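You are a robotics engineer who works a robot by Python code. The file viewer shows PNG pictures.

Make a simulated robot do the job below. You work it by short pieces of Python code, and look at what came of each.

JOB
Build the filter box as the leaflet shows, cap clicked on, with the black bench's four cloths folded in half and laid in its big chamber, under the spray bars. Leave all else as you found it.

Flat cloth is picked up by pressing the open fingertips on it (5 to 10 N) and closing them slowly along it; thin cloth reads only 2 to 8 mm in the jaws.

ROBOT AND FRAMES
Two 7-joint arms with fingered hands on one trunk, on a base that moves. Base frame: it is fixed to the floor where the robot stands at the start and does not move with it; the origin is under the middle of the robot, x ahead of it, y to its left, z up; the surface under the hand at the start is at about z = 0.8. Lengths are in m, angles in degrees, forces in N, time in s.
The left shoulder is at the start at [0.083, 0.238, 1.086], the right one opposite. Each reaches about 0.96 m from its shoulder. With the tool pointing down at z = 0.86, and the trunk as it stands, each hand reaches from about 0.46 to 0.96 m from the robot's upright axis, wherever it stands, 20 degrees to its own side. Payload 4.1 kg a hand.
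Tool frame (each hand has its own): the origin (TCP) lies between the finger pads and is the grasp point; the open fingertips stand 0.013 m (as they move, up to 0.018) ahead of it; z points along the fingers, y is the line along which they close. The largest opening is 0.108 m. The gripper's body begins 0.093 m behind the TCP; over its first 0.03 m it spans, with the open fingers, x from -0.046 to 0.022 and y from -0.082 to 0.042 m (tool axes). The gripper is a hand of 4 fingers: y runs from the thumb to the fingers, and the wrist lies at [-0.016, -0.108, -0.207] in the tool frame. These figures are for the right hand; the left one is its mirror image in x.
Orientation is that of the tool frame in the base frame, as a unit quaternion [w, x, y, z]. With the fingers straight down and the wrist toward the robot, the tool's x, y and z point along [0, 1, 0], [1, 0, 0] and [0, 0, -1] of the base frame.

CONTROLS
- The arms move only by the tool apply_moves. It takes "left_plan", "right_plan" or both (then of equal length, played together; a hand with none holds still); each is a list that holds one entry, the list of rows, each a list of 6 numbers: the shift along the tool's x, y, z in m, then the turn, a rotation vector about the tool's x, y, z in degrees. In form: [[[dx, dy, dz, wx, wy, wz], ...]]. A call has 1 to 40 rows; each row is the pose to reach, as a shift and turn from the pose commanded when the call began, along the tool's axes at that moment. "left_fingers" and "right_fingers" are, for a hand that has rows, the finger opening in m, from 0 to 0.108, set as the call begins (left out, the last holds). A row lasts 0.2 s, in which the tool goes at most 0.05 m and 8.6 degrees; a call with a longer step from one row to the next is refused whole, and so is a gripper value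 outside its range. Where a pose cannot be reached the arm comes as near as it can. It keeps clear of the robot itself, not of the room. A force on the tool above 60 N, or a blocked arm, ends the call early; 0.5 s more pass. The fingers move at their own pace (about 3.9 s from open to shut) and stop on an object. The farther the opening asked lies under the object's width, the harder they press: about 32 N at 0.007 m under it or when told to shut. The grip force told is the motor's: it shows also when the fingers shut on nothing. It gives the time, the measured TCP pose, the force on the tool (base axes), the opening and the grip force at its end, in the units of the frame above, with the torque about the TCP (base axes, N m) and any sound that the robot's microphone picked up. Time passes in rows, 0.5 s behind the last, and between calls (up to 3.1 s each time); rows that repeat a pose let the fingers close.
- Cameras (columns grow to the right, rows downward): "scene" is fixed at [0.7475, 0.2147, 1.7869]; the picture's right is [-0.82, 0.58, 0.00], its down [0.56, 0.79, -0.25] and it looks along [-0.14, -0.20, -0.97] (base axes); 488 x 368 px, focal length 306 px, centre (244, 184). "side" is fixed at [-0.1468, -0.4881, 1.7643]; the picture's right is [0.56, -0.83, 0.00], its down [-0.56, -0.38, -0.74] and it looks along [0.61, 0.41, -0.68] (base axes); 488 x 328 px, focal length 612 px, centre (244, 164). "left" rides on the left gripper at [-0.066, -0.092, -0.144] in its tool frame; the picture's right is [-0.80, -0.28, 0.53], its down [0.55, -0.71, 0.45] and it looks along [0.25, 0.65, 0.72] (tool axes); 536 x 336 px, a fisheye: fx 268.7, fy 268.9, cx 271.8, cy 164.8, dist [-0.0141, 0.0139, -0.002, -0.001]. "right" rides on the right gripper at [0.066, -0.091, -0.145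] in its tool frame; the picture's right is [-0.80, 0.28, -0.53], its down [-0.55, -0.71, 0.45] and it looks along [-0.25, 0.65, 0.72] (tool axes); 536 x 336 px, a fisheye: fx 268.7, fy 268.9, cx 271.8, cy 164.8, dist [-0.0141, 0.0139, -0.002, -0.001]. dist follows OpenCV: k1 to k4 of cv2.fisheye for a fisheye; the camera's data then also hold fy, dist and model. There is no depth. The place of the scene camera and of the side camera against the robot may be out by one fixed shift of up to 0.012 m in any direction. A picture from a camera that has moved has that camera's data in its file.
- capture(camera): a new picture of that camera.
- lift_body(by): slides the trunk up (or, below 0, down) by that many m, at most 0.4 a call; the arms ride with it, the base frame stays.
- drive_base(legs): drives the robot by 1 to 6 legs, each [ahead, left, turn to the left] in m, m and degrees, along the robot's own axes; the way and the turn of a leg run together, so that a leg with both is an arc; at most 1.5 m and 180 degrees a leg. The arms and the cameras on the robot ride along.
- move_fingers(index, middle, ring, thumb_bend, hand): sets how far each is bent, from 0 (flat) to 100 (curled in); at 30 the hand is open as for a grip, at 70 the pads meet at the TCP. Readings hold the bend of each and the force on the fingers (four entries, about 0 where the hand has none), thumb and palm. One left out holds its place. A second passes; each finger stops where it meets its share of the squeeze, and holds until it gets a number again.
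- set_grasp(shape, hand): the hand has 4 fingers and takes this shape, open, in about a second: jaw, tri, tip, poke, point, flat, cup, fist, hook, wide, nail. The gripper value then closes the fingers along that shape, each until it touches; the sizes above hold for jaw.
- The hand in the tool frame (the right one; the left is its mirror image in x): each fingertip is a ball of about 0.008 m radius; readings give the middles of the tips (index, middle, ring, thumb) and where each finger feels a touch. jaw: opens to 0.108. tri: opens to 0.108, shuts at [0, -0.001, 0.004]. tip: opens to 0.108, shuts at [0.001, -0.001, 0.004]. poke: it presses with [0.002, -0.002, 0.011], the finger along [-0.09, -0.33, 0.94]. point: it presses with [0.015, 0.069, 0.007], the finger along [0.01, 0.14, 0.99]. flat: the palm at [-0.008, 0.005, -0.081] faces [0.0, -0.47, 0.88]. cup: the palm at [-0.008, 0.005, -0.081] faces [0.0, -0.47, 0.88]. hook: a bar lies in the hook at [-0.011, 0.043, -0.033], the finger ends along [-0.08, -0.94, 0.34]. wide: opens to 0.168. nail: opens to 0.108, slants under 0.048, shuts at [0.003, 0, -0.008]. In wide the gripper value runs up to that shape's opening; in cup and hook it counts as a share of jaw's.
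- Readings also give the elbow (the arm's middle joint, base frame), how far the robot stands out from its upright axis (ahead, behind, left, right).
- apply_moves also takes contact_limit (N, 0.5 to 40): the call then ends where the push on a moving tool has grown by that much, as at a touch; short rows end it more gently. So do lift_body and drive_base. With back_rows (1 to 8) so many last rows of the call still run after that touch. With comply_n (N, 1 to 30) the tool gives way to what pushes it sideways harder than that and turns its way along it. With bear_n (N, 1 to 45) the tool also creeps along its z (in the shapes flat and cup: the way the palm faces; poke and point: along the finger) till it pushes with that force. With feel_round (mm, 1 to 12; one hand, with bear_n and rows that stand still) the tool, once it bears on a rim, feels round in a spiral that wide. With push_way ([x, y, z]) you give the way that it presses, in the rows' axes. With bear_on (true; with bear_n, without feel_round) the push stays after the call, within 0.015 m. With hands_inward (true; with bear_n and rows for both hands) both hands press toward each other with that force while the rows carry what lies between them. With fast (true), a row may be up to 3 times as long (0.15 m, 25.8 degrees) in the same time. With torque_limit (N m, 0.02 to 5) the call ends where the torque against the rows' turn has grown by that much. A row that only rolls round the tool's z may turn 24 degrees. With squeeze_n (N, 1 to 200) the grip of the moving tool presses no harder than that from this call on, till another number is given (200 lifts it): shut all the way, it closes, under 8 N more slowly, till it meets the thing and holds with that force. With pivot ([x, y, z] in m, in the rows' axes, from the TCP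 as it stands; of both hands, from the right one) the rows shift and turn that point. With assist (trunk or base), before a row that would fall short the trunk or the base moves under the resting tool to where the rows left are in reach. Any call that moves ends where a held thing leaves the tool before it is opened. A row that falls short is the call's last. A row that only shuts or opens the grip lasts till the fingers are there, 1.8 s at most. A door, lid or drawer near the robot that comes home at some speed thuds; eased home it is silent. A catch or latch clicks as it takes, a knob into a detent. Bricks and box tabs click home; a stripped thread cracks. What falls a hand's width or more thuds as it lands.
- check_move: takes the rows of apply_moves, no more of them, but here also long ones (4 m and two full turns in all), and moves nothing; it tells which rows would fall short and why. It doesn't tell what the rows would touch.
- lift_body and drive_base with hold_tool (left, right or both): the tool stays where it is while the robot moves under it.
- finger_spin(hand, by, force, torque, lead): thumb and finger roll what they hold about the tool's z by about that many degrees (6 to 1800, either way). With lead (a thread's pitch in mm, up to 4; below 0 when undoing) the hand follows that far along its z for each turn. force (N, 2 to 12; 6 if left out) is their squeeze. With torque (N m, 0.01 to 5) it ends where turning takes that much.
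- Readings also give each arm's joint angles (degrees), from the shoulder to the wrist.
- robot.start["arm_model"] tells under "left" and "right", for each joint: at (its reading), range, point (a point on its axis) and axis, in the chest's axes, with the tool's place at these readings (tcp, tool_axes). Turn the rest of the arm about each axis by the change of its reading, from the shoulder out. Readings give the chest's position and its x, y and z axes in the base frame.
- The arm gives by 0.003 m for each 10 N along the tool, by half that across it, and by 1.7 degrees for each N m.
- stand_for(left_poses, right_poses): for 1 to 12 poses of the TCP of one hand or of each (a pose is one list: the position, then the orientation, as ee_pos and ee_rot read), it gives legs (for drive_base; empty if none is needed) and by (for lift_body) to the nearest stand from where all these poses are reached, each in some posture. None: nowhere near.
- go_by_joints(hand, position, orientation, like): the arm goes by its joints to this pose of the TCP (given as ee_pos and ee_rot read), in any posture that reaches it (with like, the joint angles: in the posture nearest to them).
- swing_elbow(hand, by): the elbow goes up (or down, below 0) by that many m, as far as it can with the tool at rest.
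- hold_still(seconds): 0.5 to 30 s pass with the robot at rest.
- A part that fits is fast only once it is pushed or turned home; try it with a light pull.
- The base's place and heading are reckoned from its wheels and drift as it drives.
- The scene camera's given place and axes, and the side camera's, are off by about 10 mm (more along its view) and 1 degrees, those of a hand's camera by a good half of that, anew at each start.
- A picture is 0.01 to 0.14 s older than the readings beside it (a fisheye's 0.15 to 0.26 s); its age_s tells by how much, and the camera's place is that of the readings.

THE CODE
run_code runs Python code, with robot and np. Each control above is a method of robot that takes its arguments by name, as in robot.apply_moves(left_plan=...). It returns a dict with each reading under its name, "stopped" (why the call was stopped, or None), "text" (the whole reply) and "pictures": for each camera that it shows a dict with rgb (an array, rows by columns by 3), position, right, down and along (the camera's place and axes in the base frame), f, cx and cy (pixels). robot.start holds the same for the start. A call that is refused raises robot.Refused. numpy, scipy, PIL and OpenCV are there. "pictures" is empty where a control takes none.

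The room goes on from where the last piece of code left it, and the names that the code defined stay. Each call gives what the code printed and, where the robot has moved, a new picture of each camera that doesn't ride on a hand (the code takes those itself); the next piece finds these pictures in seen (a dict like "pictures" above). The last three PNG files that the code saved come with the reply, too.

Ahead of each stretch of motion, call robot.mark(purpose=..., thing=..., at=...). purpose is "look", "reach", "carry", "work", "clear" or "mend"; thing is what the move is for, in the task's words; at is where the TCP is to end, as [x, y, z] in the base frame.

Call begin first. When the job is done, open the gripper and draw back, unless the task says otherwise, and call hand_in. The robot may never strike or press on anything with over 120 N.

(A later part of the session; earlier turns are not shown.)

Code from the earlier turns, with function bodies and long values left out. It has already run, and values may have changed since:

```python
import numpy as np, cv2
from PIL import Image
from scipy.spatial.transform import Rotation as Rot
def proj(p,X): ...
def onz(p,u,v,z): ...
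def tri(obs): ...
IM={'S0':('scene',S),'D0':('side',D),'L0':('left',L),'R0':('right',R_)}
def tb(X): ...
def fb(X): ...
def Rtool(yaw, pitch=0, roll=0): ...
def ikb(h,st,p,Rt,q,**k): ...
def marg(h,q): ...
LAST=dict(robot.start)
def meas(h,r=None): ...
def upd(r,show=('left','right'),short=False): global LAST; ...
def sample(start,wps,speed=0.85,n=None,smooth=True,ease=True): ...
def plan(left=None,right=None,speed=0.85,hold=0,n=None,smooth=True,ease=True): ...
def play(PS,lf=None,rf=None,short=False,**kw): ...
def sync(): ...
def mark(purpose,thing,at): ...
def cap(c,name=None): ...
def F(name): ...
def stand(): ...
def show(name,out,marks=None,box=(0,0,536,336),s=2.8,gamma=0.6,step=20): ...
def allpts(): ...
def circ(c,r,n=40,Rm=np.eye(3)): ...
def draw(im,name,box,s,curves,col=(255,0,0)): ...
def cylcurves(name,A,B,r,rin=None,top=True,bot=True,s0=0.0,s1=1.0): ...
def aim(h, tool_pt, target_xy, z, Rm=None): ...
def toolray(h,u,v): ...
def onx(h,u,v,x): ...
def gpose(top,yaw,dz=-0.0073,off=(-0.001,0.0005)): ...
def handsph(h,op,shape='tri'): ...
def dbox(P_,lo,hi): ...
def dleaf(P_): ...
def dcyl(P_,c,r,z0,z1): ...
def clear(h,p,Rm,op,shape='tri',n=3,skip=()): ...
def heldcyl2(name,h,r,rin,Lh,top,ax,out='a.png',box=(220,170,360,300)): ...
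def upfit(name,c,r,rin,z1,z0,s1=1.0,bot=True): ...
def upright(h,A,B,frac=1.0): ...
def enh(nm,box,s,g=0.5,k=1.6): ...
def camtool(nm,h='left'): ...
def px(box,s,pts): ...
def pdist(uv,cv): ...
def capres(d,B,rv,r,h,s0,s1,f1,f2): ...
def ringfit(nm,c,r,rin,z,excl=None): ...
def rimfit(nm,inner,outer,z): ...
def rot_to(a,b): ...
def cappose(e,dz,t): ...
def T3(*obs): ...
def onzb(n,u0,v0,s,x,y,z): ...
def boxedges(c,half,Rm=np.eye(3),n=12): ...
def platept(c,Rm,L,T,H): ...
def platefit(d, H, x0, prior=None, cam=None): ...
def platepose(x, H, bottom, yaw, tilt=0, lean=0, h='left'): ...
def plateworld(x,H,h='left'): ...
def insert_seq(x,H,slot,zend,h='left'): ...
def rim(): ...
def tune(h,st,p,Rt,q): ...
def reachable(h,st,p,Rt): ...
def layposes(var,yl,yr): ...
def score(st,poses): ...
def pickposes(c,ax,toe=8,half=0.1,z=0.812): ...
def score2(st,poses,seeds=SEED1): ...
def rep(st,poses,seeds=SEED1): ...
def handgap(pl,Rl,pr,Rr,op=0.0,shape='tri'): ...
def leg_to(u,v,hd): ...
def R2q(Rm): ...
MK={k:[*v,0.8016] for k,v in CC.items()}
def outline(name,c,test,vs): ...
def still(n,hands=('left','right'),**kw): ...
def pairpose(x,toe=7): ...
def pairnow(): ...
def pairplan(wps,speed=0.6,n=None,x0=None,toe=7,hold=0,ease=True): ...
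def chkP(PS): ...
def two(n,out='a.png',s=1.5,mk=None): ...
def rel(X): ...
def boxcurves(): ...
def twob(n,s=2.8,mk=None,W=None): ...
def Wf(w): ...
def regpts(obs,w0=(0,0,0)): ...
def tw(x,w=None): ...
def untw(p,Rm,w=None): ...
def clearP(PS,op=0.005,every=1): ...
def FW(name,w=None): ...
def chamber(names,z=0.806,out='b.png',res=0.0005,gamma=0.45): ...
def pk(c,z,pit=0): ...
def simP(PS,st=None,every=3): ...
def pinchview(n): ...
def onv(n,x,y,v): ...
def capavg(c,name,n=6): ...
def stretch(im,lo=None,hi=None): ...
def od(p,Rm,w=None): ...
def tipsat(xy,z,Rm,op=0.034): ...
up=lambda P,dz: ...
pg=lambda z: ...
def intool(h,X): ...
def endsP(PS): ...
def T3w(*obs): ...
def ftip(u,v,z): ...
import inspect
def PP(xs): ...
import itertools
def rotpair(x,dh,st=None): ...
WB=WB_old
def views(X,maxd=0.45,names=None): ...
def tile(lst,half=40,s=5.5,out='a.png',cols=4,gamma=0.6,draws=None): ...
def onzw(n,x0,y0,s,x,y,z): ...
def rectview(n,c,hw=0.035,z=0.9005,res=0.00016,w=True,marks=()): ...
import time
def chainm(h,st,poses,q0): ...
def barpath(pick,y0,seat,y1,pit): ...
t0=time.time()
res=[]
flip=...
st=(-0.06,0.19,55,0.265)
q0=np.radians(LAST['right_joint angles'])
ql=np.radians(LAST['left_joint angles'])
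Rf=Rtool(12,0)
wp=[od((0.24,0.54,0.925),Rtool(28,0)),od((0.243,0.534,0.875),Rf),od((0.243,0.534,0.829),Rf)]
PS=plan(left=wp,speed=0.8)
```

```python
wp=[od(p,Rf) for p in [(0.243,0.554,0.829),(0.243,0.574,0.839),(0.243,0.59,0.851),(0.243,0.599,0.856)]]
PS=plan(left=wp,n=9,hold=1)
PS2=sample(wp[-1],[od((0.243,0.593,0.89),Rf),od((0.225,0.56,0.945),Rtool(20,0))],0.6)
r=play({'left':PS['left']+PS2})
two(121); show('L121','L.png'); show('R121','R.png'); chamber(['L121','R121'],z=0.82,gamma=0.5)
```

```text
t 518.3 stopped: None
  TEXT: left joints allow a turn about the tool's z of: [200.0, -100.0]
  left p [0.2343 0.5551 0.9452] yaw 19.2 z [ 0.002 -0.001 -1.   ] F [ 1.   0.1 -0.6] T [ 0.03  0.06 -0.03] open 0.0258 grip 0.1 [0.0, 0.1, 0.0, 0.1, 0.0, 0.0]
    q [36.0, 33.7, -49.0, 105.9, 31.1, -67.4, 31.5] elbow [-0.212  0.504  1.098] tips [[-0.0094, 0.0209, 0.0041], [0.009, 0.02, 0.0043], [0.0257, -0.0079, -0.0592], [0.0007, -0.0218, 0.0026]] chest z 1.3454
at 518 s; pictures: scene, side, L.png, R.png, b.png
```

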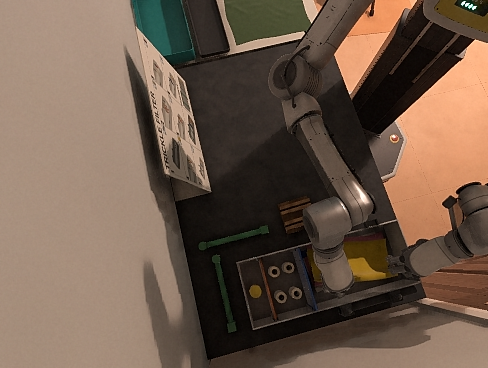

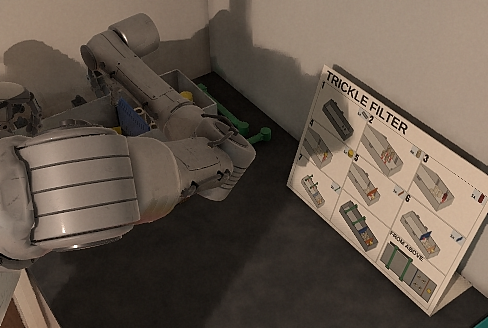

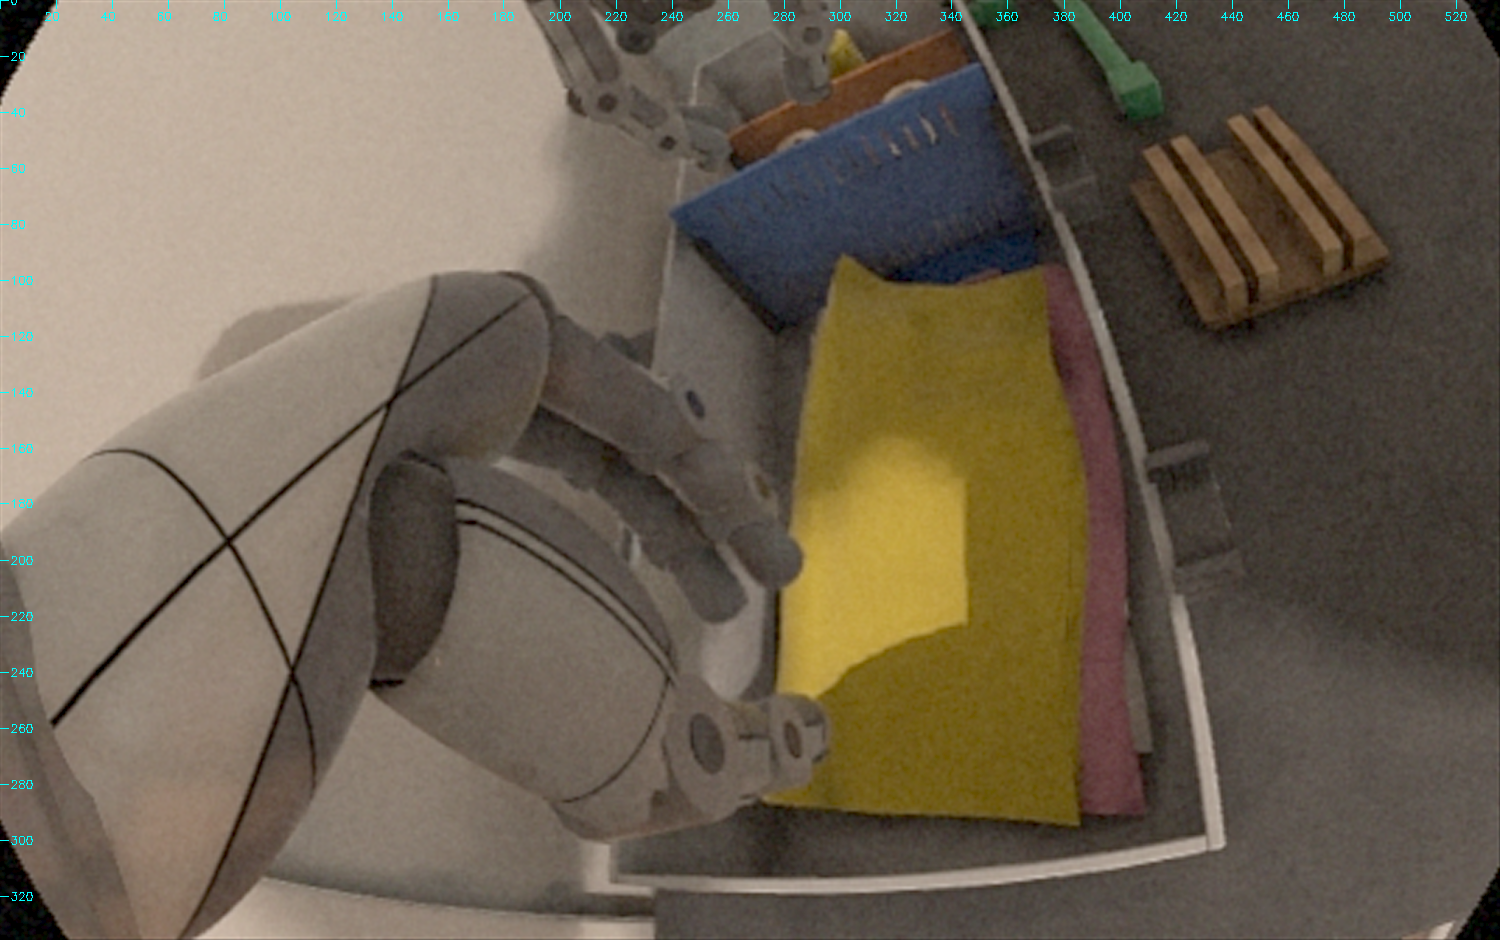

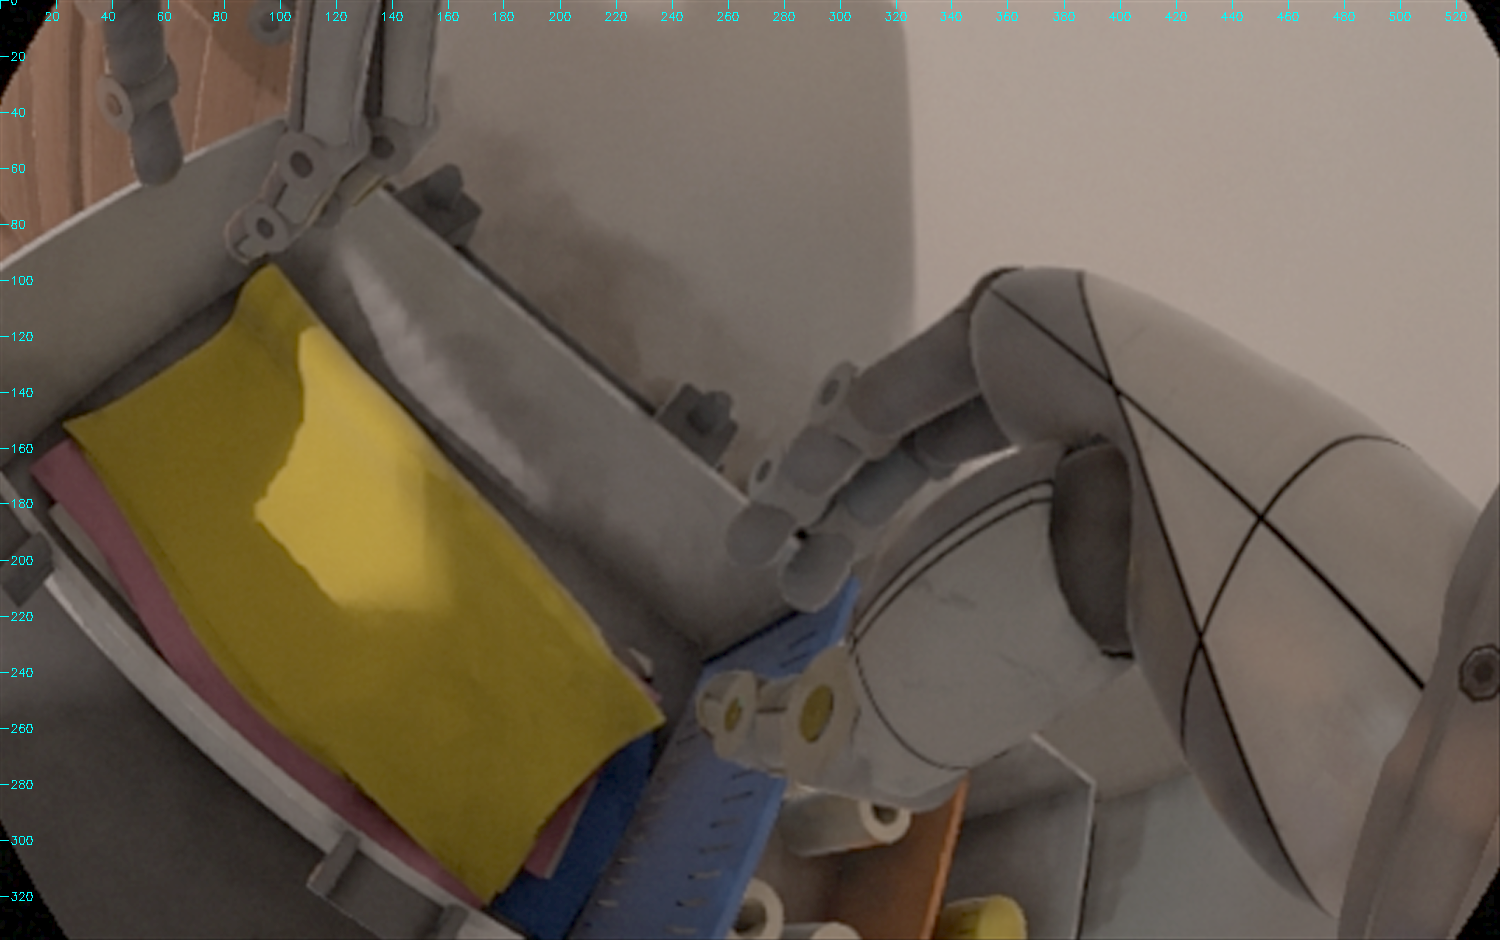

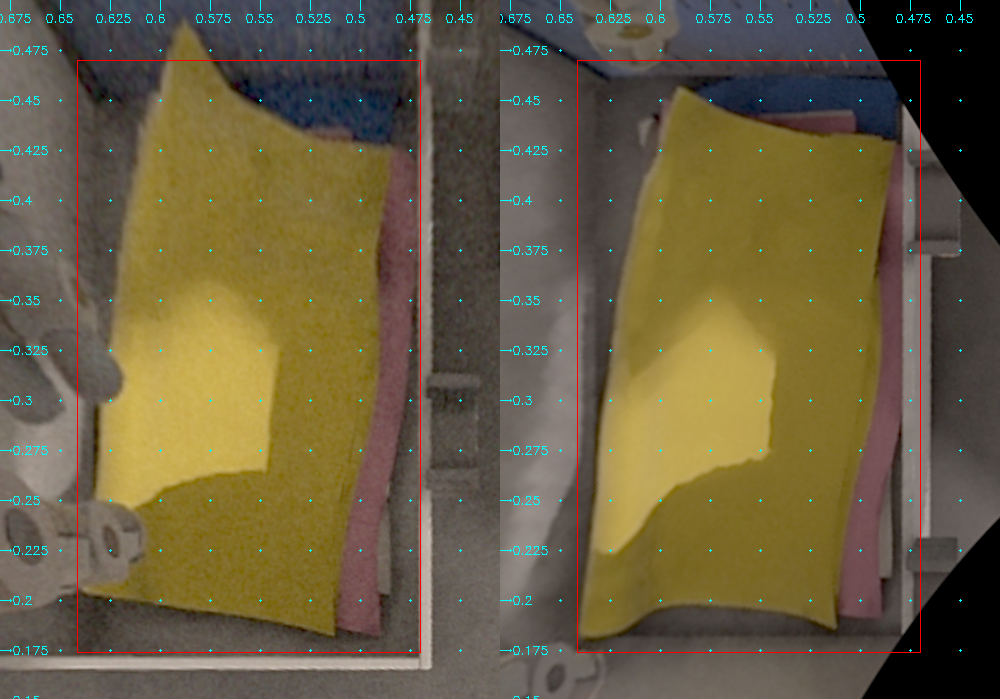

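```python
def campose(h,p,Rm,ref):
    # predicted camera for a tool pose, from the mount seen in picture ref
    P=dict(F(ref)); p0,R0=REF[h]
    Rc=np.stack([tb(P[k]) for k in ('right','down','along')],1); c=tb(P['position'])
    Rc2=Rm@R0.T@Rc; c2=np.asarray(p)+Rm@R0.T@(c-p0)
    P['position']=fb(c2); P['right'],P['down'],P['along']=[fb(Rc2[:,k]) for k in range(3)]; return P
REF={'left':meas('left'),'right':meas('right')}
SEAT={'nN':(0.247,0.66,0.91),'nF':(0.389,0.66,0.91),'cN':(0.247,0.457,0.905),'cF':(0.389,0.457,0.905)}
st=(-0.06,0.19,55,0.265); s0=stand(); print(s0)
def pre(p,Rm,st=st,s0=s0):
    Rz=Rot.from_euler('z',s0[2]-st[2],degrees=True).as_matrix()
    return Rz@(np.array(p)-[st[0],st[1],0])+[s0[0],s0[1],0],Rz@Rm
ql=np.radians(LAST['left_joint angles'])
for p,yaw,pit in [((0.08,0.55,0.95),70,18),((0.09,0.57,0.95),65,15),((0.10,0.56,0.96),55,15),((0.10,0.59,0.95),70,20)]:
    Rm=Rtool(yaw,pit); P=campose('left',p,Rm,'L121')
    print(p,yaw,pit,{k:proj(P,fb(X)).round() for k,X in SEAT.items()},clear('left',p,Rm,0.026,n=2))
    PS=plan(left=[(np.array([0.17,0.48,0.955]),Rtool((yaw+20)/2,pit/2)),pre(p,Rm)],speed=0.8)
    q=ql
    for a,b in PS['left']: q,ep,er,pts=ikb('left',s0,a,b,q,it=18,null=0.0,margin=0.01)
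    print('   pre',pre(p,Rm)[0].round(3),np.degrees(q).round(),'elb',pts[3].round(2),'err %.3f'%ep)
print(leg_to(*st[:3]))
```

```text
(np.float64(-0.09802294527191192), np.float64(0.00026870098578241574), 50.7, 0.2639)
(0.08, 0.55, 0.95) 70 18 {'nN': array([360.,  94.]), 'nF': array([419.,  34.]), 'cN': array([536., 141.]), 'cF': array([564.,  45.])} [(0.0824, 'boxN', 'index'), (0.109, 'boxL', 'index')]
   pre [0.069 0.349 0.95 ] [   1.   20.  -70.  129.  -48. -101.   72.] elb [-0.31  0.28  0.98] err 0.000
(0.09, 0.57, 0.95) 65 15 {'nN': array([350.,  99.]), 'nF': array([406.,  34.]), 'cN': array([540., 144.]), 'cF': array([557.,  43.])} [(0.0726, 'boxN', 'index'), (0.09, 'boxL', 'index')]
   pre [0.08  0.368 0.95 ] [  3.  22. -66. 131. -39. -98.  69.] elb [-0.31  0.31  0.98] err 0.000
(0.1, 0.56, 0.96) 55 15 {'nN': array([320., 119.]), 'nF': array([367.,  53.]), 'cN': array([499., 136.]), 'cF': array([507.,  44.])} [(0.0709, 'boxN', 'index'), (0.0968, 'boxL', 'index')]
   pre [0.089 0.357 0.96 ] [  3.  24. -66. 135. -35. -92.  63.] elb [-0.32  0.32  0.99] err 0.000
(0.1, 0.59, 0.95) 70 20 {'nN': array([375., 114.]), 'nF': array([438.,  45.]), 'cN': array([580., 181.]), 'cF': array([600.,  62.])} [(0.0675, 'boxN', 'index'), (0.075, 'boxL', 'index')]
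   pre [0.092 0.387 0.95 ] [  3.  20. -65. 126. -45. -97.  72.] elb [-0.29  0.3   0.98] err 0.000
[0.1742, 0.0843, 4.3]
at 518 s; pictures: none, as the robot has not moved
```

```python
PARK=(np.array([0.088,0.555,0.955]),Rtool(52,15))
mark('clear','filter box',pre(*PARK)[0])
PS=plan(left=[(np.array([0.16,0.46,0.958]),Rtool(35,8)),pre(*PARK)],speed=0.85)
for i,x in enumerate(PS['left']):
    c=clear('left',*untw(*x),0.026,n=1,skip=('bench',))[0]
    if c[0]<0.03: print(i,c)
r=play(PS)
print(LAST['stands out'])
```

```text
t 520.3 stopped: None
  TEXT: left joints allow a turn about the tool's z of: [310.0, -70.0]
  left p [0.0766 0.3531 0.9547] yaw 48.0 z [ 0.178  0.194 -0.965] F [ 1.1  0.3 -1. ] T [ 0.05 -0.13  0.05] open 0.0258 grip 0.1 [0.0, 0.1, 0.1, 0.0, 0.0, 0.0]
    q [0.2, 26.4, -65.8, 136.0, -36.4, -87.7, 60.8] elbow [-0.343  0.308  0.991] tips [[-0.0094, 0.0209, 0.0041], [0.009, 0.02, 0.0043], [0.0257, -0.0079, -0.0592], [0.0007, -0.0218, 0.0026]] chest z 1.346
[0.81, 0.29, 0.46, 0.42]
at 520 s; pictures: scene, side
```

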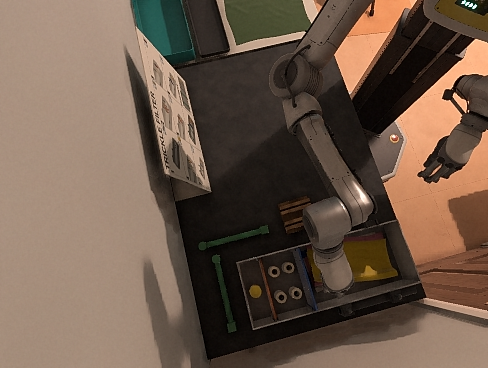

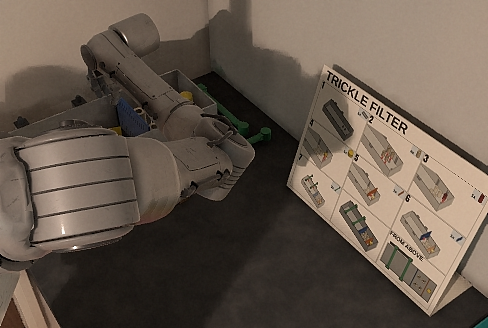

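```python
mark('reach','spray bar',(0.642,0.393,0.815))
r=robot.drive_base(legs=[leg_to(*st[:3])],hold_tool='right'); upd(r); sync(); print(stand())
capavg('left','L122',4); capavg('right','R122',4); twob(122,mk=None,W=Wf(WB))
```

```text
t 524.9 stopped: None
  left p [0.0865 0.5501 0.9548] yaw 52.1 z [ 0.162  0.206 -0.965] F [ 0.4 -0.2 -1. ] T [ 0.15 -0.2  -0.01] open 0.0258 grip 0.1 [0.0, 0.0, 0.0, 0.0, 0.0, 0.0]
    q [0.4, 26.4, -65.7, 136.0, -36.1, -87.8, 60.7] elbow [-0.329  0.474  0.991] tips [[-0.0094, 0.0209, 0.0041], [0.009, 0.02, 0.0043], [0.0257, -0.0079, -0.0592], [0.0007, -0.0218, 0.0026]] chest z 1.346
  right p [0.4275 0.543  0.9658] yaw 96.8 z [-0.001  0.08  -0.997] F [ 0.4  0.4 -0.1] T [0.11 0.04 0.17] open 0.0258 grip 0.0 [0.0, 0.1, 0.1, 0.0, 0.1, 0.1]
    q [19.6, 45.1, -33.0, 121.1, 42.3, -63.6, 11.1] elbow [0.465 0.086 1.093] tips [[0.0086, 0.021, 0.0048], [-0.0101, 0.0196, 0.0046], [-0.0266, -0.0077, -0.0603], [-0.0004, -0.0212, 0.0029]] chest z 1.346
(np.float64(-0.06397188783933129), np.float64(0.18513940036165188), 55.0, 0.2645000000000002)
at 525 s; pictures: scene, side, L.png, R.png
```

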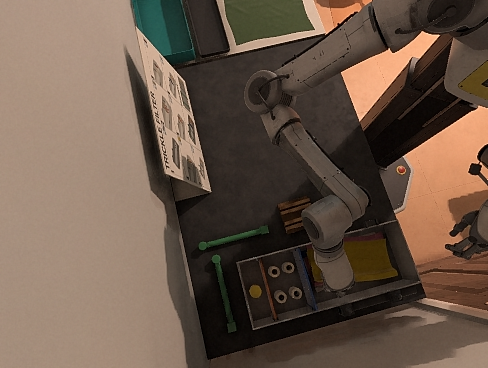

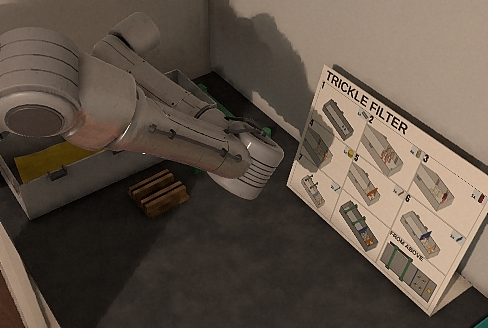

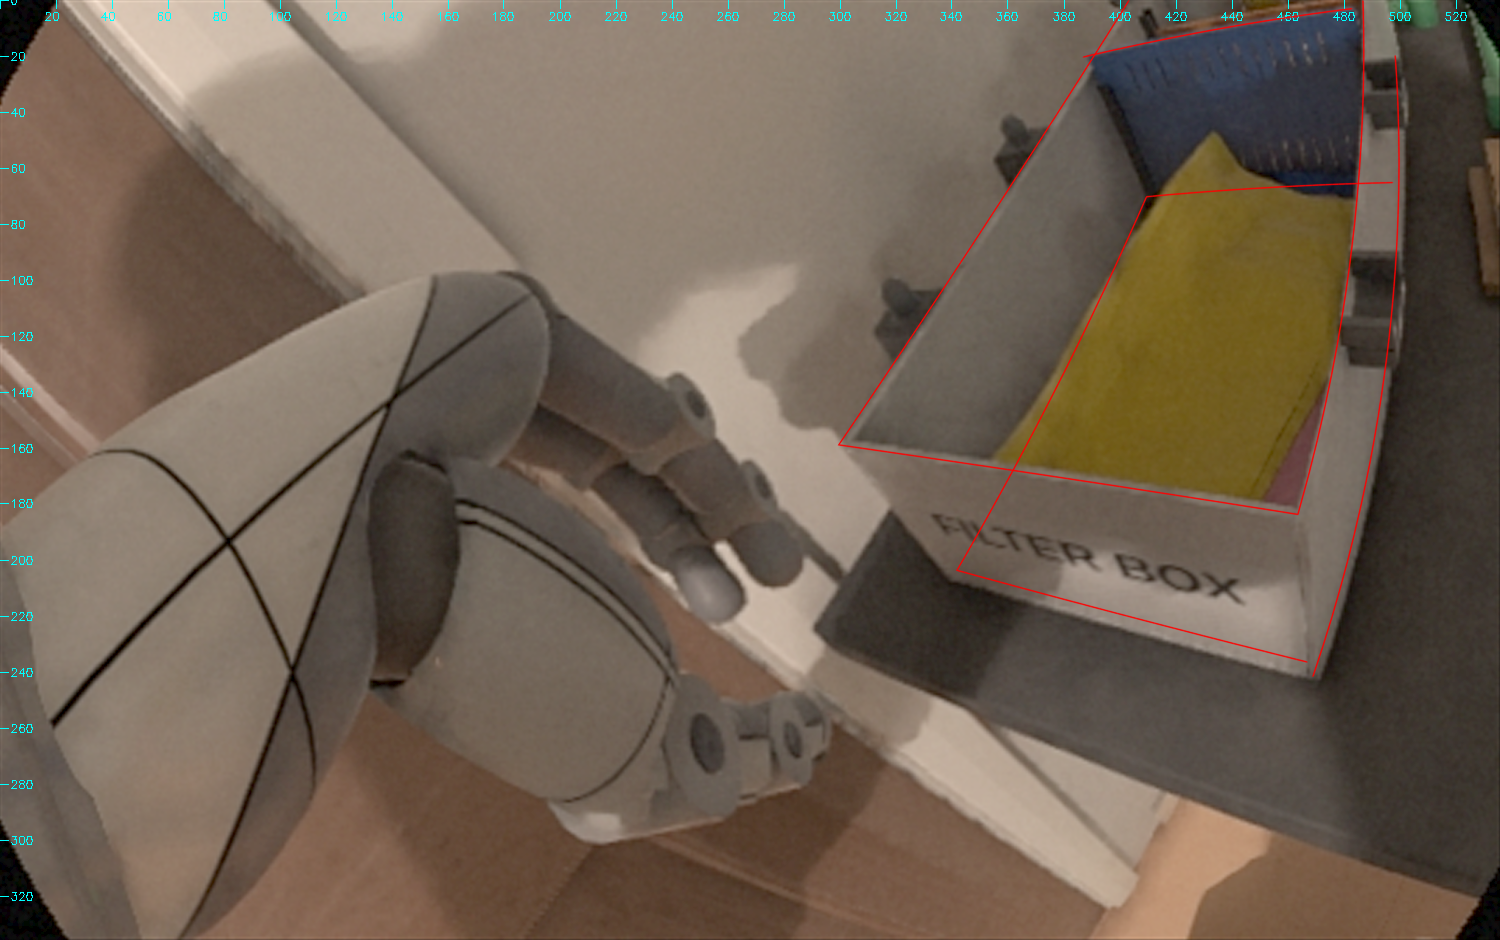

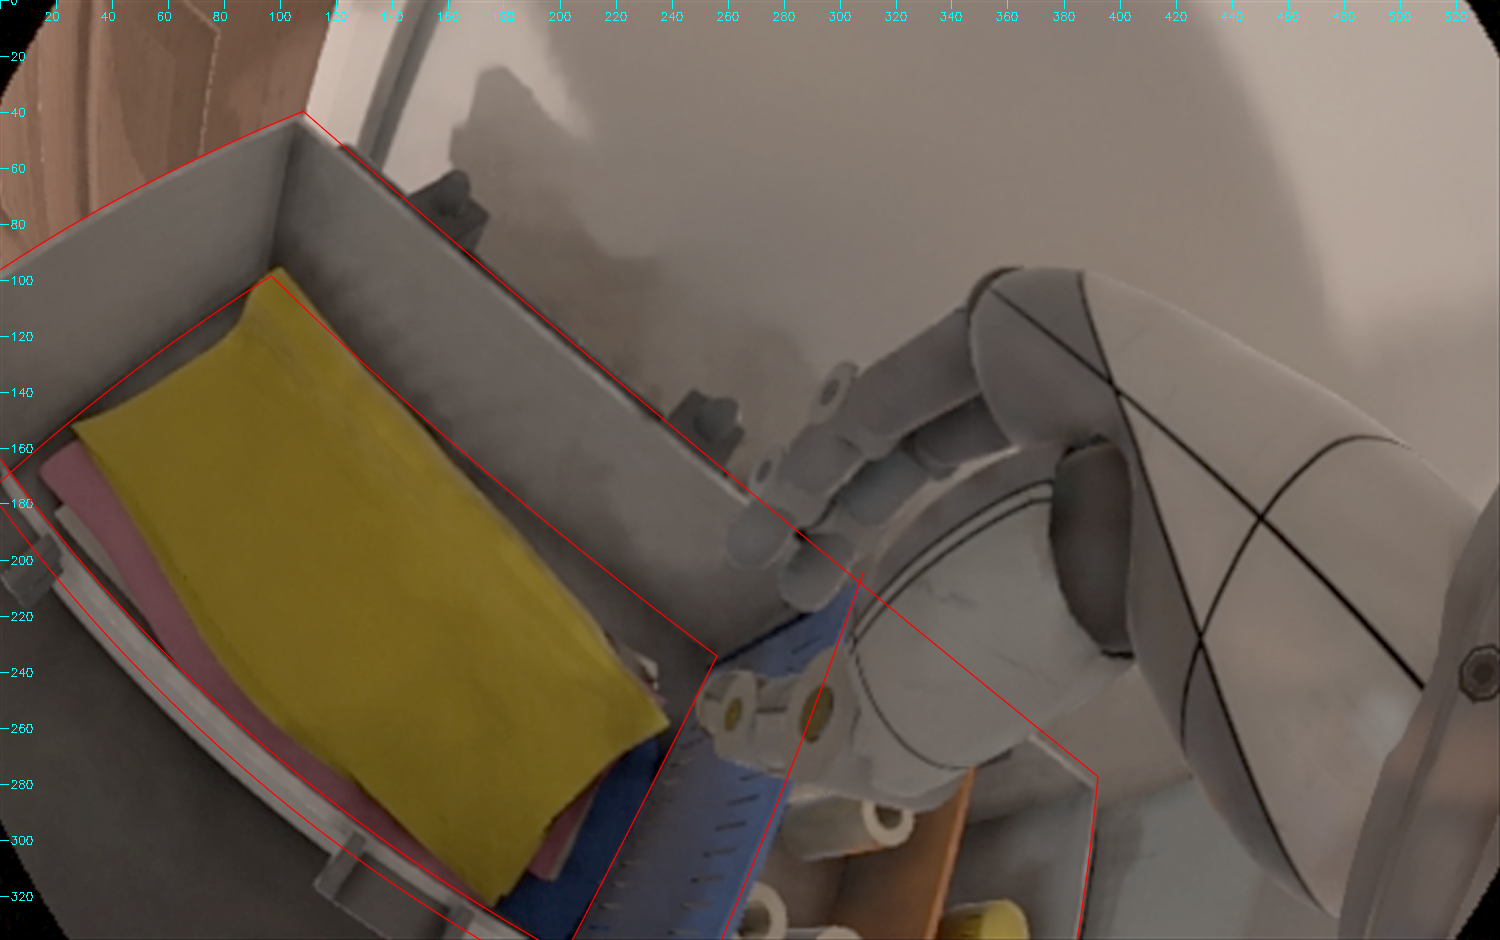

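```python
oR=[('R122',MK['B4'],2.8,300,116),('R122',MK['B2'],2.8,1095,788)]
oL=[('L122',MK['B4'],2.8,838,446),('L122',MK['B3'],2.8,1303,516),('L122',(0.17,0.466,0.80),2.8,1323,679),('L122',(0.17,0.645,0.80),2.8,950,578)]
wr=regpts(oR); wl=regpts(oL); w=regpts(oL+oR); WB=wr
BAR1=(np.array([0.5435,0.393]),np.array([0.740,0.3924])); c1=(BAR1[0]+BAR1[1])/2
R1=Rtool(90,0.5)
print(clear('right',(*c1,0.8145),R1,0.04,skip=('bench',)))
wp=[od((0.56,0.43,0.955),Rtool(93,2)),od((0.638,0.393,0.905),R1),od((*c1,0.865),R1)]
PS=plan(right=wp,speed=0.75)
for i,x in enumerate(PS['right']):
    c=clear('right',*untw(*x),0.04,n=1,skip=('bench',))[0]
    if c[0]<0.03: print(i,c)
simP(PS,every=2); chkP(PS)
```

```text
W [ 0.0103 -0.0104 -0.9342] res [-0.2 -0.6  0.9  0.1]
W [ 0.0092 -0.0079 -0.2556] res [ 1.   0.3  0.7 -0.  -1.9 -0.4  0.3  0.6]
W [ 0.0096 -0.0096 -0.8907] res [ 1.7 -0.7  0.6  0.6 -2.   0.1  0.9 -0.2 -0.2 -1.1  0.7 -0.7]
[(0.0086, 'boxF', 'middle'), (0.0086, 'boxR', 'middle'), (0.0286, 'leaflet', 'wrist')]
8 (0.0277, 'boxF', 'middle')
9 (0.0139, 'boxF', 'middle')
10 (0.0089, 'boxF', 'middle')
right 0 [0.44  0.528 0.966] err 0.000 0.0 marg 23 [ 19.  48. -33. 121.  45. -62.  10.] elb [0.47 0.07 1.1 ]
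right 2 [0.488 0.478 0.964] err 0.000 0.0 marg 23 [ 14.  57. -29. 121.  51. -56.   7.] elb [0.49 0.02 1.14]
right 4 [0.541 0.434 0.959] err 0.000 0.0 marg 26 [ 11.  64. -27. 118.  60. -50.   2.] elb [ 0.5  -0.02  1.18]
right 6 [0.599 0.399 0.945] err 0.000 0.0 marg 34 [ 10.  69. -26. 110.  70. -45.  -7.] elb [ 0.5  -0.03  1.21]
right 8 [0.646 0.377 0.903] err 0.000 0.0 marg 45 [ 11.  68. -28.  99.  76. -42. -16.] elb [ 0.5  -0.03  1.2 ]
right 10 [0.649 0.377 0.865] err 0.000 0.0 marg 50 [ 12.  64. -30.  94.  76. -40. -20.] elb [ 0.5  -0.01  1.18]
11 rows: every row is in reach
right
at 525 s; pictures: scene, side
```

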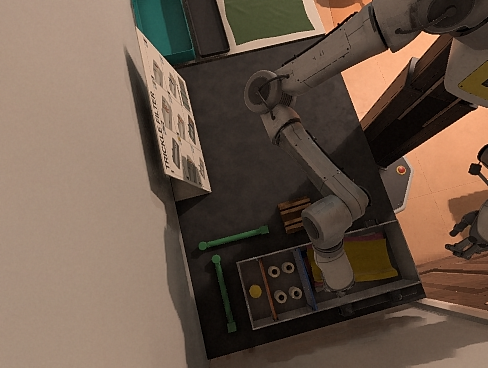

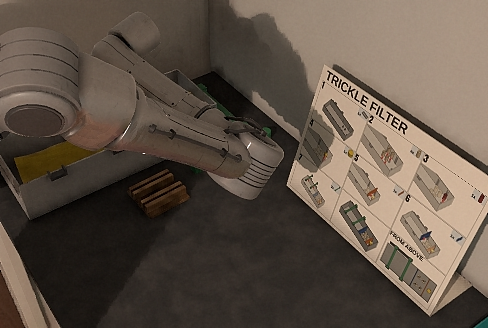

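```python
X,e=tri([(F('S119'),166,175),(F('D119'),324,65)]); TL=tb(X); print(TL,e)
print(T3(('L115',0,0,2.8,638,270),('R115',0,0,2.8,637,67)))
def leafd(p):
    a=np.array([0.675,0.80]); b=np.array([TL[0],TL[2]]); q=np.array([p[0],p[2]]); t=np.clip((q-a)@(b-a)/((b-a)@(b-a)),0,1); d=np.linalg.norm(q-(a+t*(b-a)))
    return np.hypot(d,max(0,p[1]-0.235))
q=np.radians(LAST['right_joint angles'])
for p,Rm in PS['right']+[od((*c1,0.8145),R1)]:
    q,ep,er,pts=ikb('right',stand(),p,Rm,q,it=18,null=0.0,margin=0.01)
    print(p.round(3),[round(float(leafd(pts[3]*(1-s_)+pts[5]*s_)),3) for s_ in (0,0.5,0.75,1)],pts[3].round(2),pts[5].round(2))
cap('scene','S122'); show('S122','a.png',box=(230,150,400,310),s=6)
```

```text
[0.75532666 0.23310188 1.09000554] [array([-0.3, -0.1]), array([-0.4,  0.1])]
(array([0.7582, 0.2452, 1.0947]), 0.3)
[0.44  0.528 0.966] [0.28, 0.288, 0.305, 0.343] [0.47 0.07 1.1 ] [0.47 0.41 1.16]
[0.463 0.503 0.965] [0.278, 0.277, 0.283, 0.312] [0.47 0.04 1.11] [0.49 0.38 1.16]
[0.488 0.478 0.964] [0.278, 0.265, 0.262, 0.282] [0.48 0.02 1.13] [0.51 0.36 1.16]
[0.514 0.455 0.962] [0.278, 0.254, 0.242, 0.252] [0.48 0.   1.14] [0.54 0.34 1.16]
[0.541 0.434 0.959] [0.279, 0.241, 0.223, 0.221] [ 0.48 -0.02  1.16] [0.56 0.32 1.16]
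[0.57  0.415 0.955] [0.279, 0.229, 0.204, 0.19] [ 0.49 -0.03  1.17] [0.59 0.3  1.16]
[0.599 0.399 0.945] [0.28, 0.215, 0.183, 0.159] [ 0.49 -0.03  1.18] [0.62 0.29 1.15]
[0.626 0.385 0.929] [0.279, 0.2, 0.16, 0.127] [ 0.49 -0.03  1.18] [0.64 0.27 1.13]
[0.646 0.377 0.903] [0.278, 0.187, 0.142, 0.102] [ 0.49 -0.02  1.17] [0.66 0.27 1.11]
[0.649 0.377 0.877] [0.279, 0.183, 0.135, 0.092] [ 0.48 -0.02  1.16] [0.66 0.27 1.08]
[0.649 0.377 0.865] [0.28, 0.181, 0.132, 0.089] [ 0.48 -0.01  1.15] [0.66 0.27 1.07]
[0.649 0.377 0.814] [0.283, 0.176, 0.123, 0.077] [0.47 0.   1.13] [0.66 0.27 1.02]
at 525 s; pictures: a.png
```

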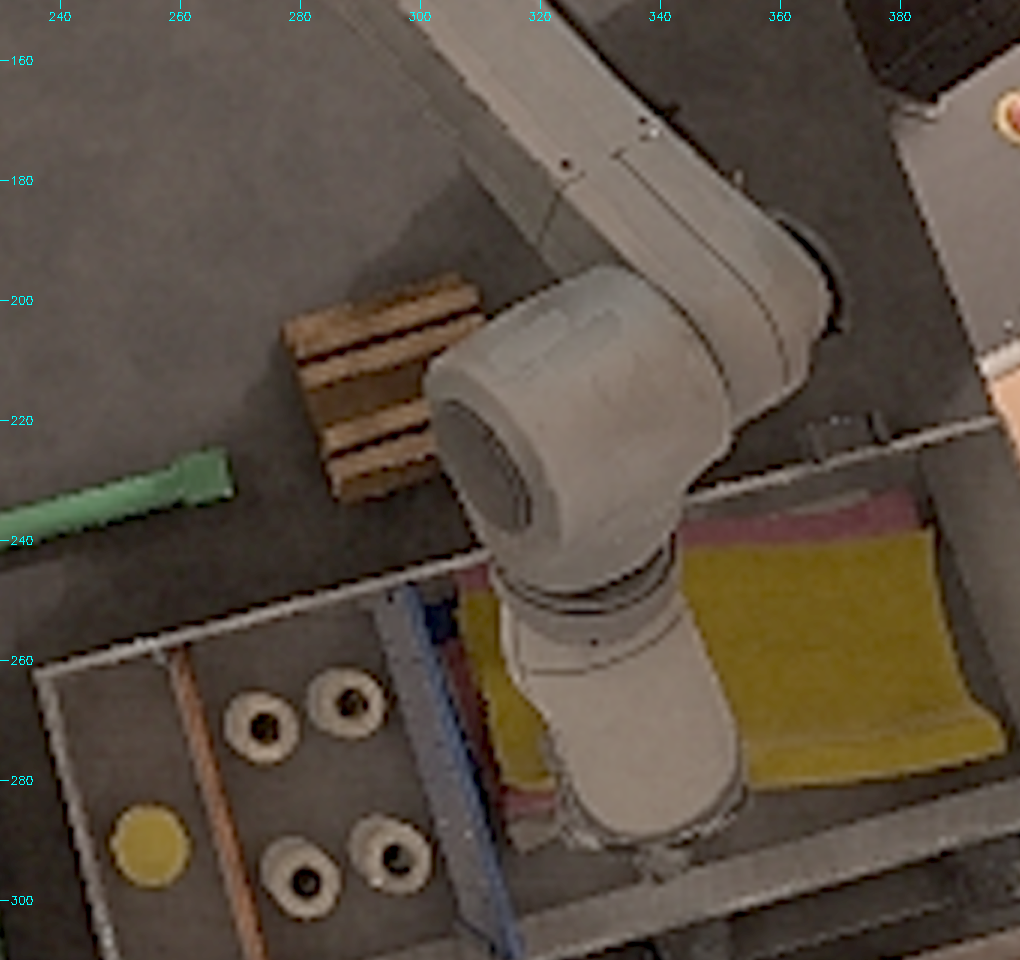

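```python
mark('reach','spray bar',(*c1,0.8145))
r=play(PS,rf=0.04,squeeze_n=22)
capavg('right','R123',4)
def barcurves(sq,rd,z0=0.80,up=np.array([0,0,1.]),name=None):
    # sq, rd: centres of the two ends (3D, at mid height)
    sq=np.asarray(sq,float); rd=np.asarray(rd,float); a=(rd-sq)/np.linalg.norm(rd-sq); b=np.cross(up,a); b/=np.linalg.norm(b); c=np.cross(a,b); Rm=np.stack([a,b,c],1)
    cv=boxedges(sq,(0.012,0.012,0.012),Rm,n=4)+[circ(rd+0.012*c,0.013,Rm=Rm),circ(rd-0.012*c,0.013,Rm=Rm)]
    if name: cv+=cylcurves(name,sq+0.012*a,rd-0.012*a,0.009,top=False,bot=False)
    return cv
def overlay(name,cv,out,box=(0,0,536,336),s=2.8,st_=False):
    im=show(name,None,box=box,s=s)
    if st_: im=stretch(im)
    im=np.ascontiguousarray(im); draw(im,name,np.array(box),s,cv)
    if out: Image.fromarray(im).save(out)
    return im
Wb=Wf(WB)
cv=barcurves(Wb([*BAR1[0],0.812]),Wb([*BAR1[1],0.812]),name='R123')+[Wb(k) for k in boxcurves()]
overlay('R123',cv,'R.png')
```

```text
t 528.1 stopped: None
  TEXT: right joints allow a turn about the tool's z of: [230.0, -160.0]
  right p [0.6498 0.3784 0.8644] yaw 89.1 z [ 0.002  0.013 -1.   ] F [ 0.7 -0.7  0.1] T [0.13 0.16 0.18] open 0.0384 grip 0.0 [0.1, 0.1, 0.0, 0.0, 0.1, 0.0]
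    q [8.7, 59.9, -22.3, 95.1, 72.2, -45.6, -22.0] elbow [ 0.483 -0.016  1.152] tips [[0.0094, 0.0273, 0.0044], [-0.0095, 0.027, 0.0037], [-0.0266, -0.0077, -0.0603], [-0.0028, -0.0285, 0.0033]] chest z 1.3462
at 528 s; pictures: scene, side, R.png
```

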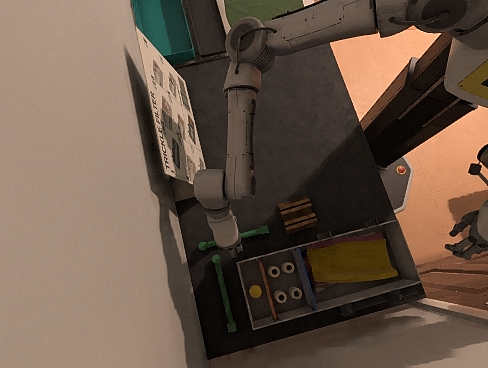

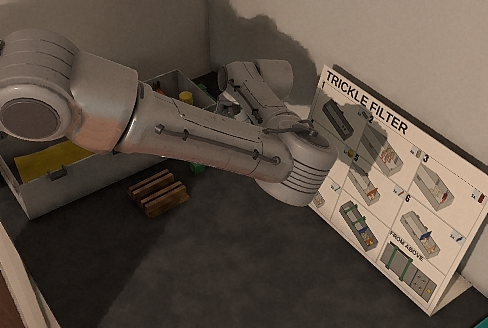

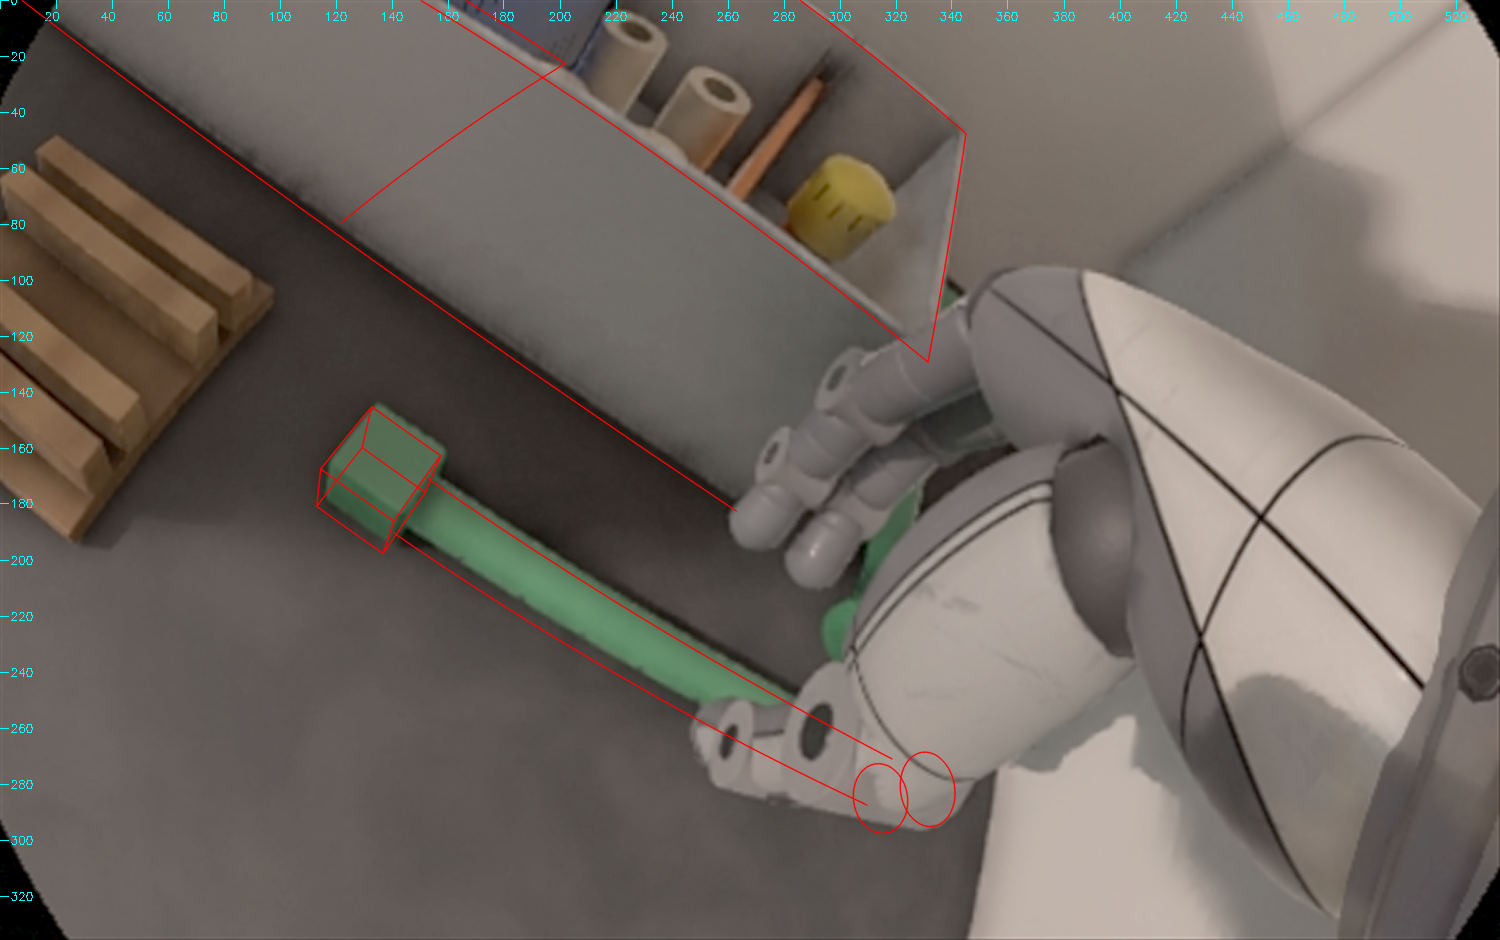

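```python
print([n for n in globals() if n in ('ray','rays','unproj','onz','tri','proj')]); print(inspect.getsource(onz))
def greenmask(name):
    im=cv2.GaussianBlur(IM[name][1]['rgb'].astype(np.float32),(0,0),0.5)
    return (im[...,1]-0.5*(im[...,0]+im[...,2]))
g=greenmask('R123'); print(g[170,138],g[205,200],g[230,150],g[170,200],g[250,300])
Image.fromarray(np.clip(g*5+60,0,255).astype(np.uint8)).resize((1608,1008),Image.BICUBIC).save('a.png')
overlay('R123',[],'b.png',box=(100,130,300,270),s=7,st_=True)
```

```text
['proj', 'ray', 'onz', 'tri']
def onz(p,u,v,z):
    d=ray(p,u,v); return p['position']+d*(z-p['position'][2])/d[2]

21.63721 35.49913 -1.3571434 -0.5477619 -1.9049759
at 528 s; pictures: a.png, b.png
```

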